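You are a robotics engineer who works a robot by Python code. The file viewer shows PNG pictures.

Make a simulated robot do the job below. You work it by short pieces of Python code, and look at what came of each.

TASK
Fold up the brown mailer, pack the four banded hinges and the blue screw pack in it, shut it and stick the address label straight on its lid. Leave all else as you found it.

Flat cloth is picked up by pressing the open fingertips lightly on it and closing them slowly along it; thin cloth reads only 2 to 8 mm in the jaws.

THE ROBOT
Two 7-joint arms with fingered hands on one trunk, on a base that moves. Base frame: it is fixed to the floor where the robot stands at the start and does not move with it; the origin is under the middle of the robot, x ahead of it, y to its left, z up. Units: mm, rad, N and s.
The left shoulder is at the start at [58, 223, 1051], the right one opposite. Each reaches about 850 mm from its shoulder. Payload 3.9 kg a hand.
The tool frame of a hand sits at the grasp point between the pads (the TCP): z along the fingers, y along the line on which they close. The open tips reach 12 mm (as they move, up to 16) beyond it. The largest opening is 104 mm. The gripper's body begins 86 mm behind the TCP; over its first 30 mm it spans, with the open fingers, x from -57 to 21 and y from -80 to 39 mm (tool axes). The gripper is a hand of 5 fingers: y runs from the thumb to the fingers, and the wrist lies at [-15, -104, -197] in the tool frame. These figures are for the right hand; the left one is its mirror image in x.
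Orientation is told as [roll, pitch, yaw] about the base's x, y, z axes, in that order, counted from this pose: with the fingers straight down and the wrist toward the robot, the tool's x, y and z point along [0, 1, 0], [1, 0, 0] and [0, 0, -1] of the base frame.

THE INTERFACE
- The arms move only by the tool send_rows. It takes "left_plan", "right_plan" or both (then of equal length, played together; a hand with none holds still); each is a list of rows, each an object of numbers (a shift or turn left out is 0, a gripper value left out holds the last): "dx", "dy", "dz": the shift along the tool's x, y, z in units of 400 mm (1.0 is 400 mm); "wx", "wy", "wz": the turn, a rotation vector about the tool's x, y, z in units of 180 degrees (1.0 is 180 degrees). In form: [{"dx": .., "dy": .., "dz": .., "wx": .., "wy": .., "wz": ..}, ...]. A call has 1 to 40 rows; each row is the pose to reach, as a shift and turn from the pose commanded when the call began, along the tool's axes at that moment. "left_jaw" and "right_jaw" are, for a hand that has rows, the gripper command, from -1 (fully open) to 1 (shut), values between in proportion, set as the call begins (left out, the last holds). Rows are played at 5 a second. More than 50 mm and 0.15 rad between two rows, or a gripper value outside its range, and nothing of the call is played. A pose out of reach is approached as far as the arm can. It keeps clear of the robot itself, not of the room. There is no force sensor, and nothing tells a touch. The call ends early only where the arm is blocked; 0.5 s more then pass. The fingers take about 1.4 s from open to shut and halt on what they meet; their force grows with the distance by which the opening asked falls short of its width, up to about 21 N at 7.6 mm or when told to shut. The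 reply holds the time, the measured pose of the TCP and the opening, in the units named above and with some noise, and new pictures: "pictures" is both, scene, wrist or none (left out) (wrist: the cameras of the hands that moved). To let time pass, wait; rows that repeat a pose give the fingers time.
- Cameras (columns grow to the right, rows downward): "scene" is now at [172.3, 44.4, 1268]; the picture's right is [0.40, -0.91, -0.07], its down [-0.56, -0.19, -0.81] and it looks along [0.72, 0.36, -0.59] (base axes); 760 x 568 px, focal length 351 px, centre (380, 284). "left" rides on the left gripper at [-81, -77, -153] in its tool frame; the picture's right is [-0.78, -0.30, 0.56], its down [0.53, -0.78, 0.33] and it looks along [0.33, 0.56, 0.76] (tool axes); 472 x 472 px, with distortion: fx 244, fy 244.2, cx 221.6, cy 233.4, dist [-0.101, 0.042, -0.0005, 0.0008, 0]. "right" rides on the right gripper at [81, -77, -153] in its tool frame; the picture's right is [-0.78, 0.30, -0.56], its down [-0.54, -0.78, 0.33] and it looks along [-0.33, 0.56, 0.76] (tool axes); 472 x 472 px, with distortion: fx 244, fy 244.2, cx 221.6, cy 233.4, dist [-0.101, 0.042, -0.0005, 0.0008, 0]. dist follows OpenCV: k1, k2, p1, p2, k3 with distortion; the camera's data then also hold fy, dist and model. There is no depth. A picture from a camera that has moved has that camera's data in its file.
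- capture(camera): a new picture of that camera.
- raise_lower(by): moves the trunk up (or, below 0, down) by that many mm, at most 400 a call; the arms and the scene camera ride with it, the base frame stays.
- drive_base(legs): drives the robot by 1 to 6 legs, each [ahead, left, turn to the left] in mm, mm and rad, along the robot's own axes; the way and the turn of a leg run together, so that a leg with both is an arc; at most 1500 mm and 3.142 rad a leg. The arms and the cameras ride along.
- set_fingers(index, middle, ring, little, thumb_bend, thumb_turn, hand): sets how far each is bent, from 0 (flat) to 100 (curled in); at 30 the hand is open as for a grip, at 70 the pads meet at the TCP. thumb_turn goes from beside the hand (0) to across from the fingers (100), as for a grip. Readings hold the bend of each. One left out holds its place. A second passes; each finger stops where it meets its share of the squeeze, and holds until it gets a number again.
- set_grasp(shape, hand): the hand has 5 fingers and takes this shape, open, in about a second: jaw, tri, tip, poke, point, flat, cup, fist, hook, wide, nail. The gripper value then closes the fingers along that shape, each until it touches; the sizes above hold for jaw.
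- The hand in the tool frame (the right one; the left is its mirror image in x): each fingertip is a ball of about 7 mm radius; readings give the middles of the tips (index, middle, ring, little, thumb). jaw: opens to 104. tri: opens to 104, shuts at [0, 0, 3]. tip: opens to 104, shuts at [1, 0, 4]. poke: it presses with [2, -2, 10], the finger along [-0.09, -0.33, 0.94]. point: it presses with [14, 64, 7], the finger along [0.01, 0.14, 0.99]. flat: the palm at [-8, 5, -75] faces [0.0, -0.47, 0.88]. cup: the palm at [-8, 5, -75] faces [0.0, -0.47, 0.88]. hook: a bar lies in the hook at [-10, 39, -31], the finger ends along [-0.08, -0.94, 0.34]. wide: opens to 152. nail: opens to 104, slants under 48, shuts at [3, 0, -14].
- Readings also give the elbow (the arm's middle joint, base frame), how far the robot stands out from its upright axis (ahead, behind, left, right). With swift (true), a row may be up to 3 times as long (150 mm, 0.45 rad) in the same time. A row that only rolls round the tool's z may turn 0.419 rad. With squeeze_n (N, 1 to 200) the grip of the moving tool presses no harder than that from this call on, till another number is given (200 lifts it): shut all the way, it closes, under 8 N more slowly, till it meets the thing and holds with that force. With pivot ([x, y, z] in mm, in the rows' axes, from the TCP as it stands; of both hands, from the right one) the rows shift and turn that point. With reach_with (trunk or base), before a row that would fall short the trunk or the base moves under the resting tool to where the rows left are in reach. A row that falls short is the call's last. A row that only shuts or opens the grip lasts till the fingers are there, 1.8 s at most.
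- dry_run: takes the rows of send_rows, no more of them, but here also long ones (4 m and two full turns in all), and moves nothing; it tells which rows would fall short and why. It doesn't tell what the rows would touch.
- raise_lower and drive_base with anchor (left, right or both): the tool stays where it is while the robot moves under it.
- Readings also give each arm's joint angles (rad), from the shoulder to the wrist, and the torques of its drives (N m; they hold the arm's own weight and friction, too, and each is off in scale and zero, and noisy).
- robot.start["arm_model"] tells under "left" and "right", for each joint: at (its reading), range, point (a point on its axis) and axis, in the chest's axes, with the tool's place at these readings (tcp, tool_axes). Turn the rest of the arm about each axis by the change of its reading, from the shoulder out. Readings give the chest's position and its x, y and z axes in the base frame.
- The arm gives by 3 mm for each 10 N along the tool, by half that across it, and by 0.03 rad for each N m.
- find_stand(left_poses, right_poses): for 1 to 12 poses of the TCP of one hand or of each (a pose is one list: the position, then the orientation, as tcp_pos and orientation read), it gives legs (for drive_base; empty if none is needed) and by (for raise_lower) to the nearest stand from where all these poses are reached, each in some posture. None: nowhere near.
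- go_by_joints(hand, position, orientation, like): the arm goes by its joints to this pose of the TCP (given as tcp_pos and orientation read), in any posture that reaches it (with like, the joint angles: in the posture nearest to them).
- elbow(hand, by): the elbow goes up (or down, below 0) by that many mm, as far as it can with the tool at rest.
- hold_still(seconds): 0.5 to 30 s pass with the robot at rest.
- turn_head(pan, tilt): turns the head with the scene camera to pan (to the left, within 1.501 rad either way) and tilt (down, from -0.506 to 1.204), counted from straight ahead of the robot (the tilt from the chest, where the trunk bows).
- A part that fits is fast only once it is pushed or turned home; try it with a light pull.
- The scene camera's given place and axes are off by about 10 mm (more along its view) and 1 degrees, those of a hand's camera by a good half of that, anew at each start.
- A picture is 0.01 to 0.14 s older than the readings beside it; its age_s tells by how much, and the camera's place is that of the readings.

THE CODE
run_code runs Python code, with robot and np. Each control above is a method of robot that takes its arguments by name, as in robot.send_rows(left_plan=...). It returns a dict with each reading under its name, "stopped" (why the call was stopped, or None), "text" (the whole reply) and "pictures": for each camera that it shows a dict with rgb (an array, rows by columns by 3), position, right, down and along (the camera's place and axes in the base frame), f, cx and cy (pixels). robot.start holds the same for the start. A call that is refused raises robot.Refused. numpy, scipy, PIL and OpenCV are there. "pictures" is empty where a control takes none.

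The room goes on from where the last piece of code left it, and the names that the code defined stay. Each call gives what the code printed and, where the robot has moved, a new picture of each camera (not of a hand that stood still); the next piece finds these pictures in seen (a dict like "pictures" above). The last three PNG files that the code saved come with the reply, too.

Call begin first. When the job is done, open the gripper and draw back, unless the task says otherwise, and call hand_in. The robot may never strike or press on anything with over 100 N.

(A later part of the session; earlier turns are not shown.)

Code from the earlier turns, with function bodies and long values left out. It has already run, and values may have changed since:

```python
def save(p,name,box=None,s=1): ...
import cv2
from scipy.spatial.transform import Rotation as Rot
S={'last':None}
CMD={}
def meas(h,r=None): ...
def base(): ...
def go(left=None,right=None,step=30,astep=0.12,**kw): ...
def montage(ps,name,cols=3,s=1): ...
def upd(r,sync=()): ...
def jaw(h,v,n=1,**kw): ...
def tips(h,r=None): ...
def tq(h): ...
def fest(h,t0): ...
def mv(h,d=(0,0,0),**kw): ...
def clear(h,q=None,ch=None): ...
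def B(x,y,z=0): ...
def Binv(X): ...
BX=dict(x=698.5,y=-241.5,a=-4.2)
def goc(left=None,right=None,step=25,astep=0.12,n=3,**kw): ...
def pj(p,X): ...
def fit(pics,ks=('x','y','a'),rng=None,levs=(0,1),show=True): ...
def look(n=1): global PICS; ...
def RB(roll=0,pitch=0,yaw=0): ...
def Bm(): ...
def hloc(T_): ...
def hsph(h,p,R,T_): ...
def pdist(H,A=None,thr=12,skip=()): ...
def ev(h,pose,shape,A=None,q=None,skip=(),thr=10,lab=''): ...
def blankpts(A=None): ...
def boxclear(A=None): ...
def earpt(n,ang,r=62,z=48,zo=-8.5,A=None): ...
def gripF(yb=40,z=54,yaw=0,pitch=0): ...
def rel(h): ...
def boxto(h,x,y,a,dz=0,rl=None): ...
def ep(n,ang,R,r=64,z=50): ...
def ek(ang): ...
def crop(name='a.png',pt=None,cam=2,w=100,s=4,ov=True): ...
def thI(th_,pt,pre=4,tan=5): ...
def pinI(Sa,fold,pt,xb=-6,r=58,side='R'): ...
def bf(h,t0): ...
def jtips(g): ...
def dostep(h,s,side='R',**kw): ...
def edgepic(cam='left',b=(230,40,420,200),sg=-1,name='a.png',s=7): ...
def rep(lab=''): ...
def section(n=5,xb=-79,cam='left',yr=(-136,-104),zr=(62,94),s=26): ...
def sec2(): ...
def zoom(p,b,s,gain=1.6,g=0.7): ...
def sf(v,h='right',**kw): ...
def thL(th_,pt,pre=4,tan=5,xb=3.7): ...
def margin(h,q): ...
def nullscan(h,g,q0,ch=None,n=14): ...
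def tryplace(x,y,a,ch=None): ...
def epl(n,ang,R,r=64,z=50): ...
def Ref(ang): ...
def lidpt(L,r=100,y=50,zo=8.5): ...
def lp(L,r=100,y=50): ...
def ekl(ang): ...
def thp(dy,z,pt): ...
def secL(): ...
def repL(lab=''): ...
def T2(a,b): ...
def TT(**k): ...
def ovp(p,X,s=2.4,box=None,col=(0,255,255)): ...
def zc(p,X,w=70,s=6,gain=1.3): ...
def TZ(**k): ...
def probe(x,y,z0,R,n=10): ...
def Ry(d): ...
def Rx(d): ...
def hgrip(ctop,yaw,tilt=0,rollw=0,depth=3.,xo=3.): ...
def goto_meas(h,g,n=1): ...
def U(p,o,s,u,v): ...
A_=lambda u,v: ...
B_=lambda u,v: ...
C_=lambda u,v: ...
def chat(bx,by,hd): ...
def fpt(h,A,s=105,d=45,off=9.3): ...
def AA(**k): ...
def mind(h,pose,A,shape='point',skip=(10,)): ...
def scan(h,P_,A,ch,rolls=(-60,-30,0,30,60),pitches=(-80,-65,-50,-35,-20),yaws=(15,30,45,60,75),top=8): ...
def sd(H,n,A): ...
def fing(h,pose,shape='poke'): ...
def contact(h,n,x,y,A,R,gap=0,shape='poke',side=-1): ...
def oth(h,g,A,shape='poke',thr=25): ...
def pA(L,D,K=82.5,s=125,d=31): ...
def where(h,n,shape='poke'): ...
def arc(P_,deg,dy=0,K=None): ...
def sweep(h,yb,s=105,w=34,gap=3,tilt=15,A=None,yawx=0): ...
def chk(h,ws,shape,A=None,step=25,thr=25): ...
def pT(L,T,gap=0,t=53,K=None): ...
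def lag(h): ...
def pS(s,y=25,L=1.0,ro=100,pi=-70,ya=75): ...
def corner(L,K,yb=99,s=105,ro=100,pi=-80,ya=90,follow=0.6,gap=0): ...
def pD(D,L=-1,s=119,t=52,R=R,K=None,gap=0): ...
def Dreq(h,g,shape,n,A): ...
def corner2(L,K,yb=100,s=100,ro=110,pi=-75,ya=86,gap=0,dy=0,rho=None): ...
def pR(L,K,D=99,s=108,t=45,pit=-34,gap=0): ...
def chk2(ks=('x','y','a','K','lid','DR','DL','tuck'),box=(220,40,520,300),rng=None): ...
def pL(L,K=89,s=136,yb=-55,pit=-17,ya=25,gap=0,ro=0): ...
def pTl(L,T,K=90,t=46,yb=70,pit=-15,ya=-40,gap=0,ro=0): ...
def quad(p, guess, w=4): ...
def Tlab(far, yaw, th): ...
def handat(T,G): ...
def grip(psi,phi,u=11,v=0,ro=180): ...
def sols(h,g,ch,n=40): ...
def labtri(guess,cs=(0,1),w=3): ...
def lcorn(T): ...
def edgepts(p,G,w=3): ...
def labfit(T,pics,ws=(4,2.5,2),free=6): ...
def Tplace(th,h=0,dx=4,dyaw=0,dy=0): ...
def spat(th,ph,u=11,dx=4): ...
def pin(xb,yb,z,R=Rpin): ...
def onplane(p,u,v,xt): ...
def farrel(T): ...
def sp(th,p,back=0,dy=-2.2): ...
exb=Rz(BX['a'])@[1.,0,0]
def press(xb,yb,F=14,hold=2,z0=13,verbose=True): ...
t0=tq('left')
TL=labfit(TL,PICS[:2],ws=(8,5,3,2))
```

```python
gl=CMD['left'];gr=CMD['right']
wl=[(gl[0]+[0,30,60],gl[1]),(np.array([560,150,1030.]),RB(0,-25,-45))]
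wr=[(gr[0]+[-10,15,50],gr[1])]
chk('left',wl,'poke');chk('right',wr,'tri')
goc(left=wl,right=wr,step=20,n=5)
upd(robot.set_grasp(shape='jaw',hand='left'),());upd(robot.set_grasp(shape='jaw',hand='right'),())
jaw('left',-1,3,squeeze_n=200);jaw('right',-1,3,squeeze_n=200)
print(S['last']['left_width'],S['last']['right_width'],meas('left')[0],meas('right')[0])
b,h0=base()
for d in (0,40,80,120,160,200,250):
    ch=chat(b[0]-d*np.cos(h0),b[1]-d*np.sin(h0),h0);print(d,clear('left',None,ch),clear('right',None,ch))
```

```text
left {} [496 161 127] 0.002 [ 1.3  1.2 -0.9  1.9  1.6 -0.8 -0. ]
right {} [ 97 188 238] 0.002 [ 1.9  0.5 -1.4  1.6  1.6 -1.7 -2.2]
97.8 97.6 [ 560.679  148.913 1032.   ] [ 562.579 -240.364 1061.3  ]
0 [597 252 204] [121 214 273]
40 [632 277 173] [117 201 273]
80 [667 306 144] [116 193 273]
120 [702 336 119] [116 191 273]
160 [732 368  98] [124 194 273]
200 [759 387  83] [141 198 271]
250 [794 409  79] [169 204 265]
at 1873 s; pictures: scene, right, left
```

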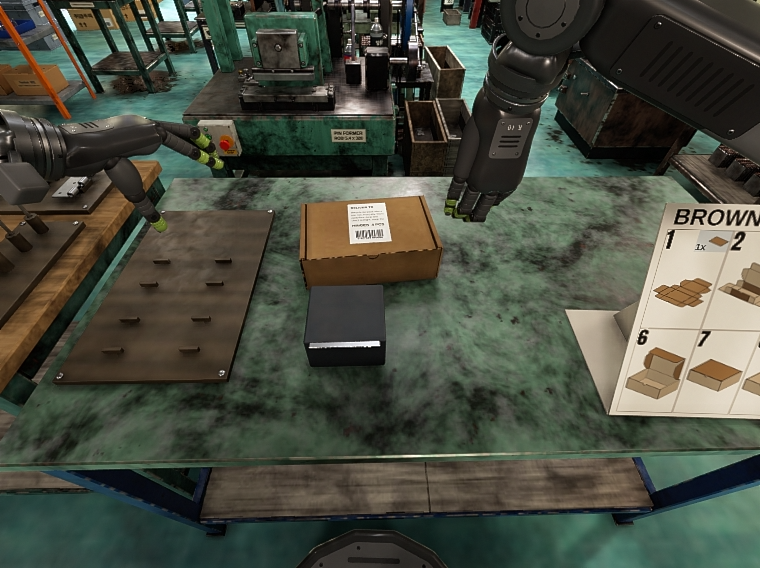

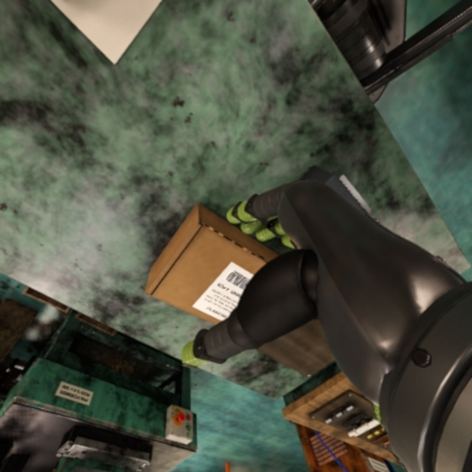

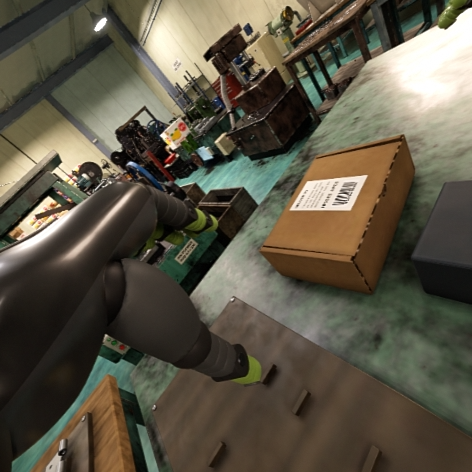

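```python
upd(robot.drive_base(legs=[[-70,0,0]]),('left','right'));upd(robot.hold_still(seconds=8),())
look(4);fit(PICS,('x','y','a','K','lid'));TL=labfit(TL,PICS[:1],ws=(5,3,2));print('label yaw rel',(Rot.from_matrix(TL[1]).as_euler('xyz',degrees=True)[2]-BX['a']).round(1))
xs=np.linspace(110,-110,770);ys=np.linspace(160,-160,1120)
G=np.stack(np.meshgrid(xs,ys,indexing='ij'),-1).reshape(-1,2);o,Rb=Bm();X=o+np.c_[G,80.2+G[:,0]*0.03]@Rb.T
uv=pj(PICS[0],X).reshape(770,1120,2).astype(np.float32);save(cv2.remap(PICS[0]['rgb'],uv[...,0].copy(),uv[...,1].copy(),cv2.INTER_CUBIC),'a.png')
save(PICS[0],'b.png',s=1.8)
montage([zc(PICS[1],B(0,0,50),95,4.5,1.2),zc(PICS[2],B(0,-40,50),95,4.5,1.2)],'c.png',2)
```

```text
{'x': 671.2, 'y': -94.6, 'a': 6.0, 'K': 91.0, 'lid': 90.1} 387.4
n [80] med 0.03 far [729.9 -91.1 882.1] rpy [ 0.1 -1.9  4.1]
label yaw rel -1.9
origin (np.int64(209), np.int64(109)) scale 4.5
origin (np.int64(90), np.int64(199)) scale 4.5
at 1891 s; pictures: scene, right, left, a.png, b.png, c.png
```

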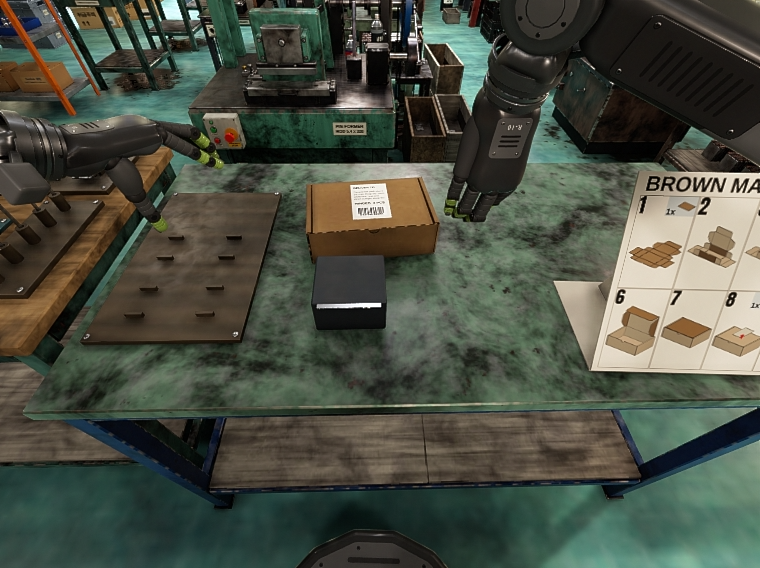

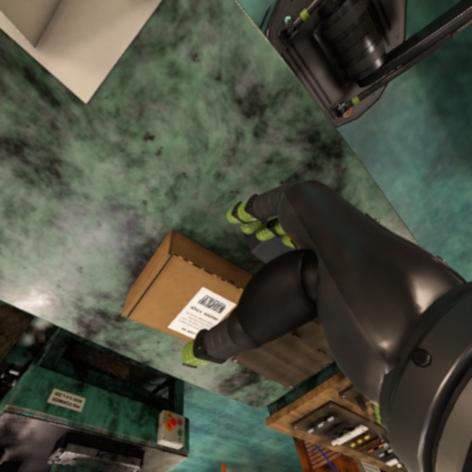

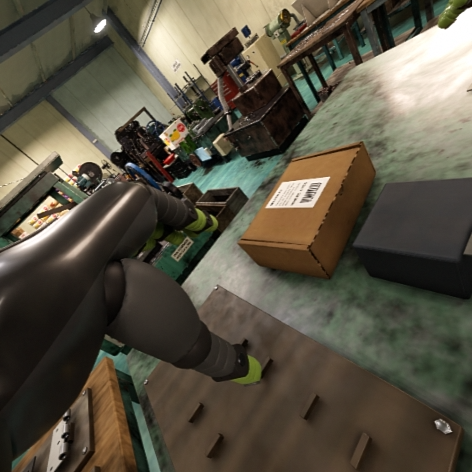

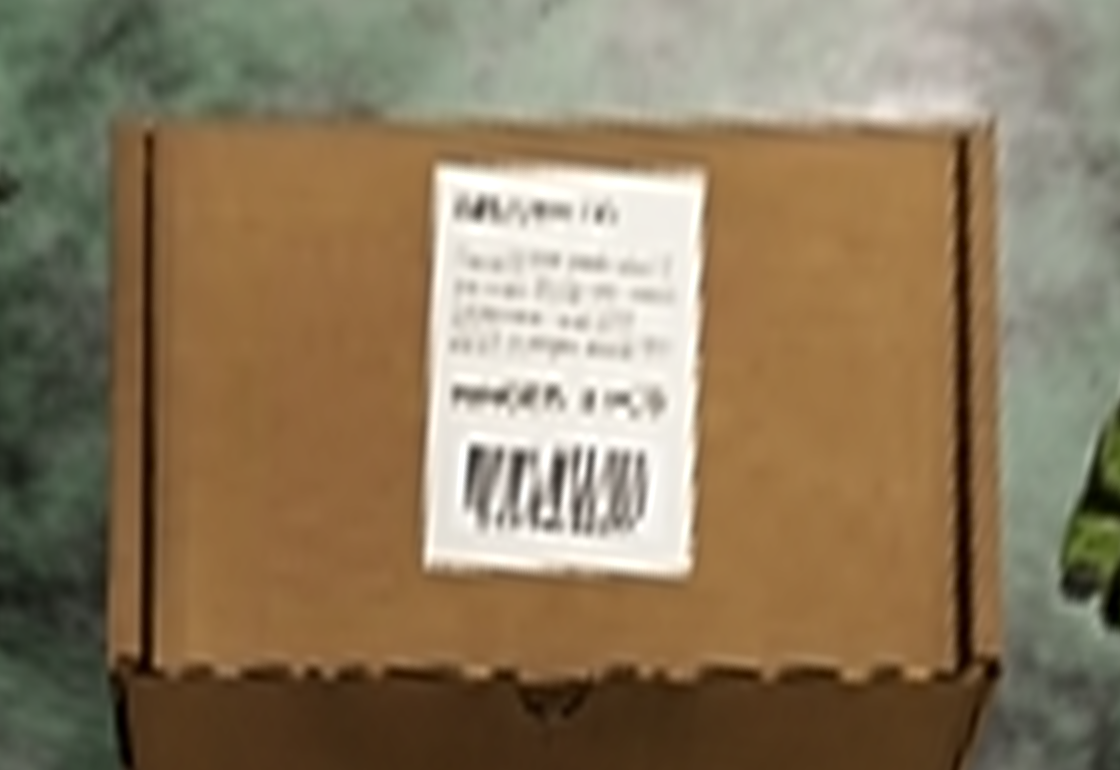

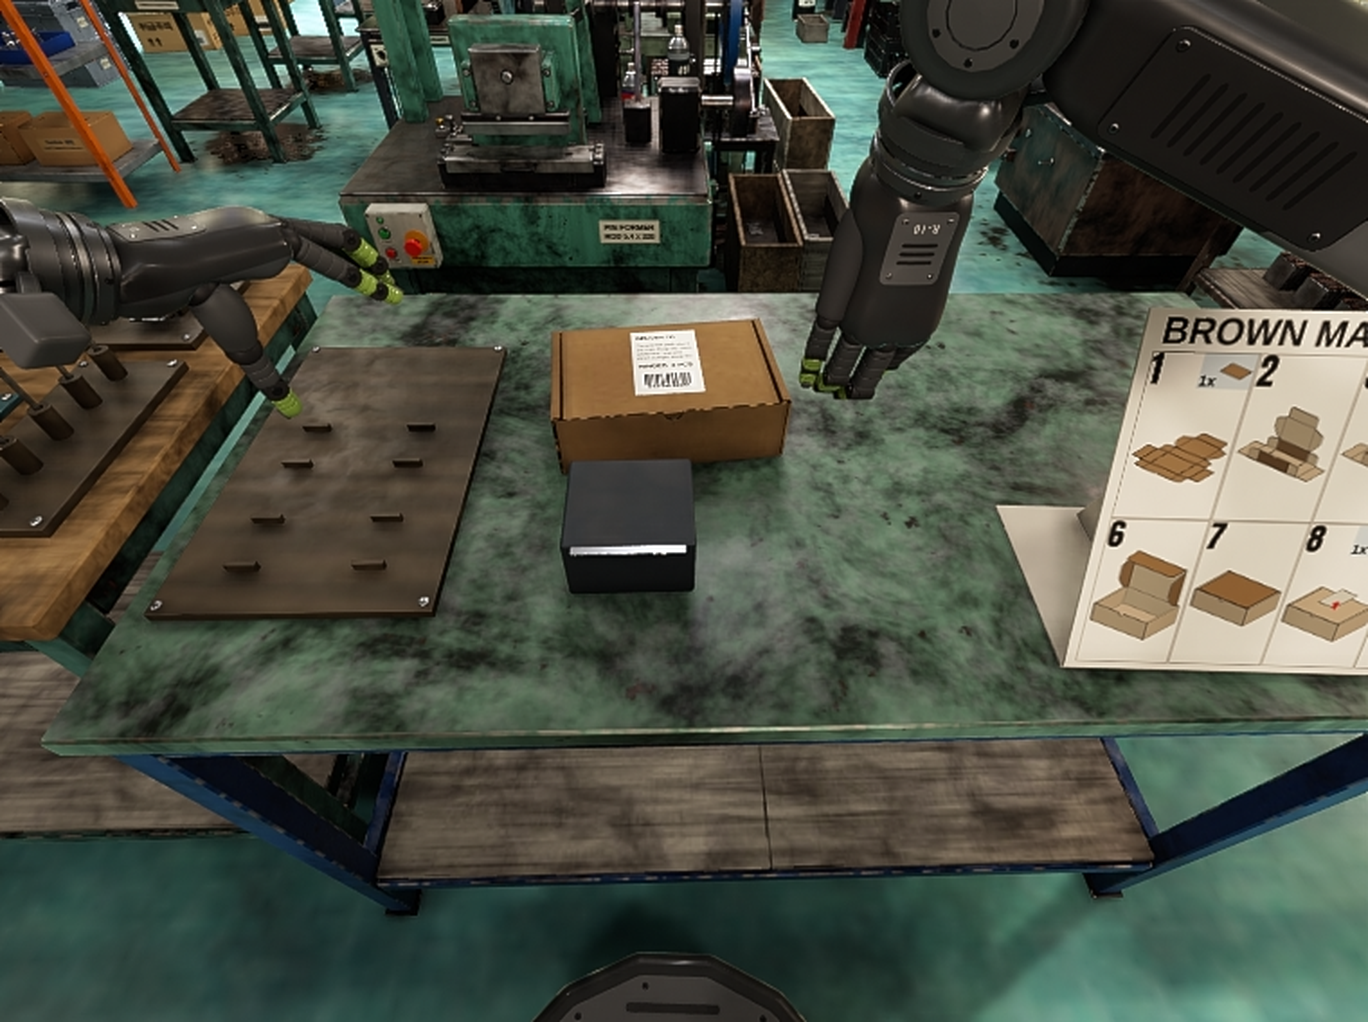

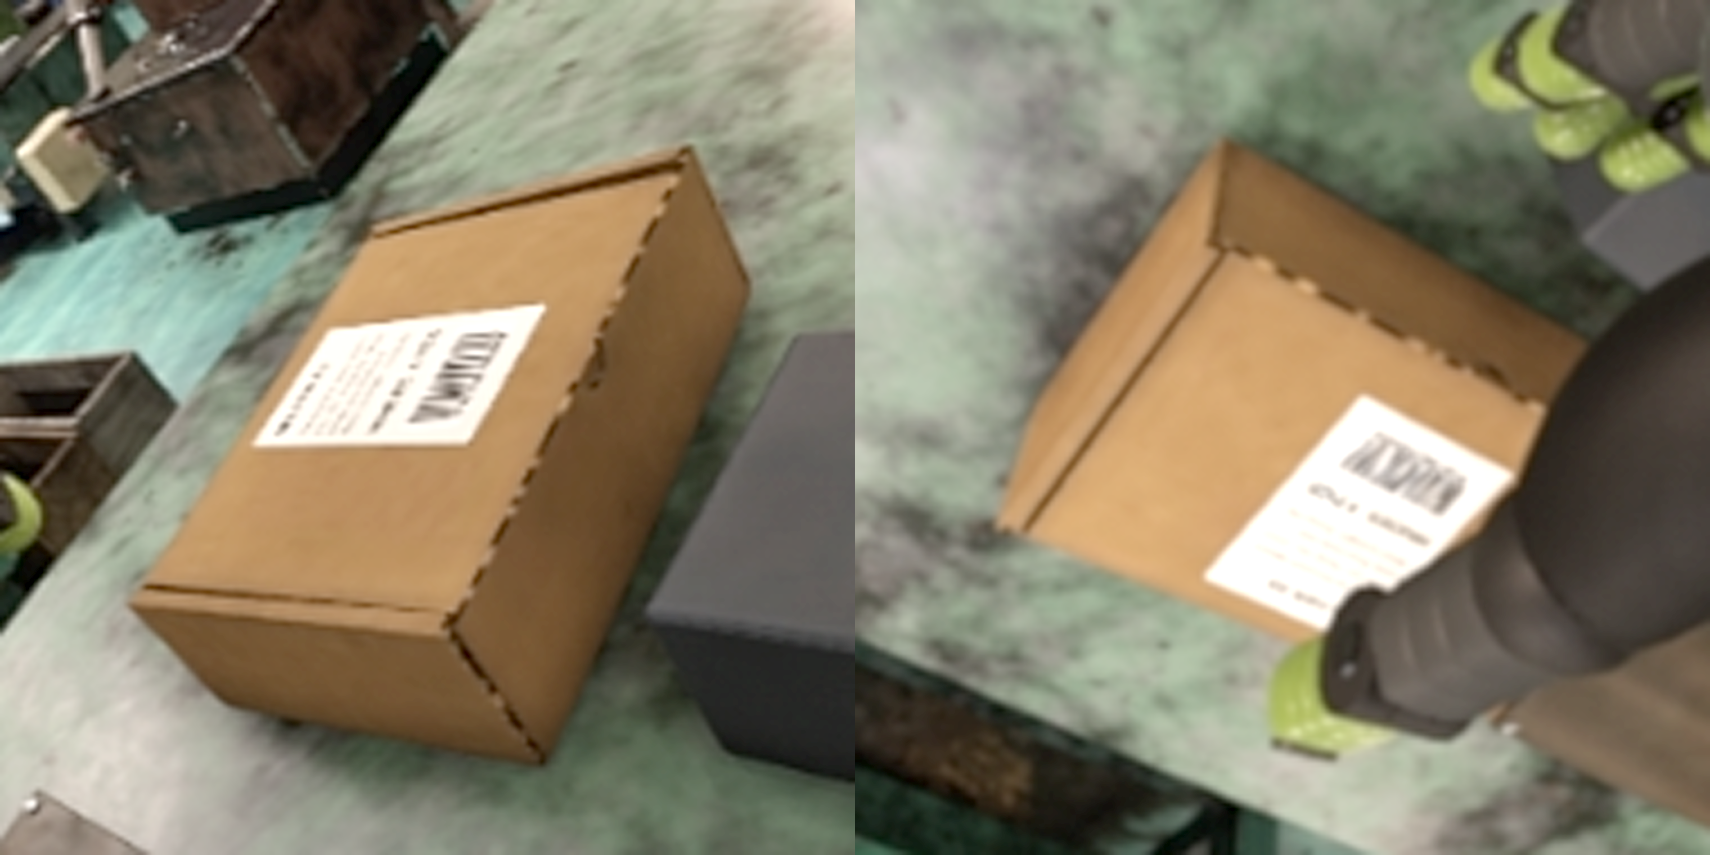

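Request:
hand_in()

```text
Handed in.
```

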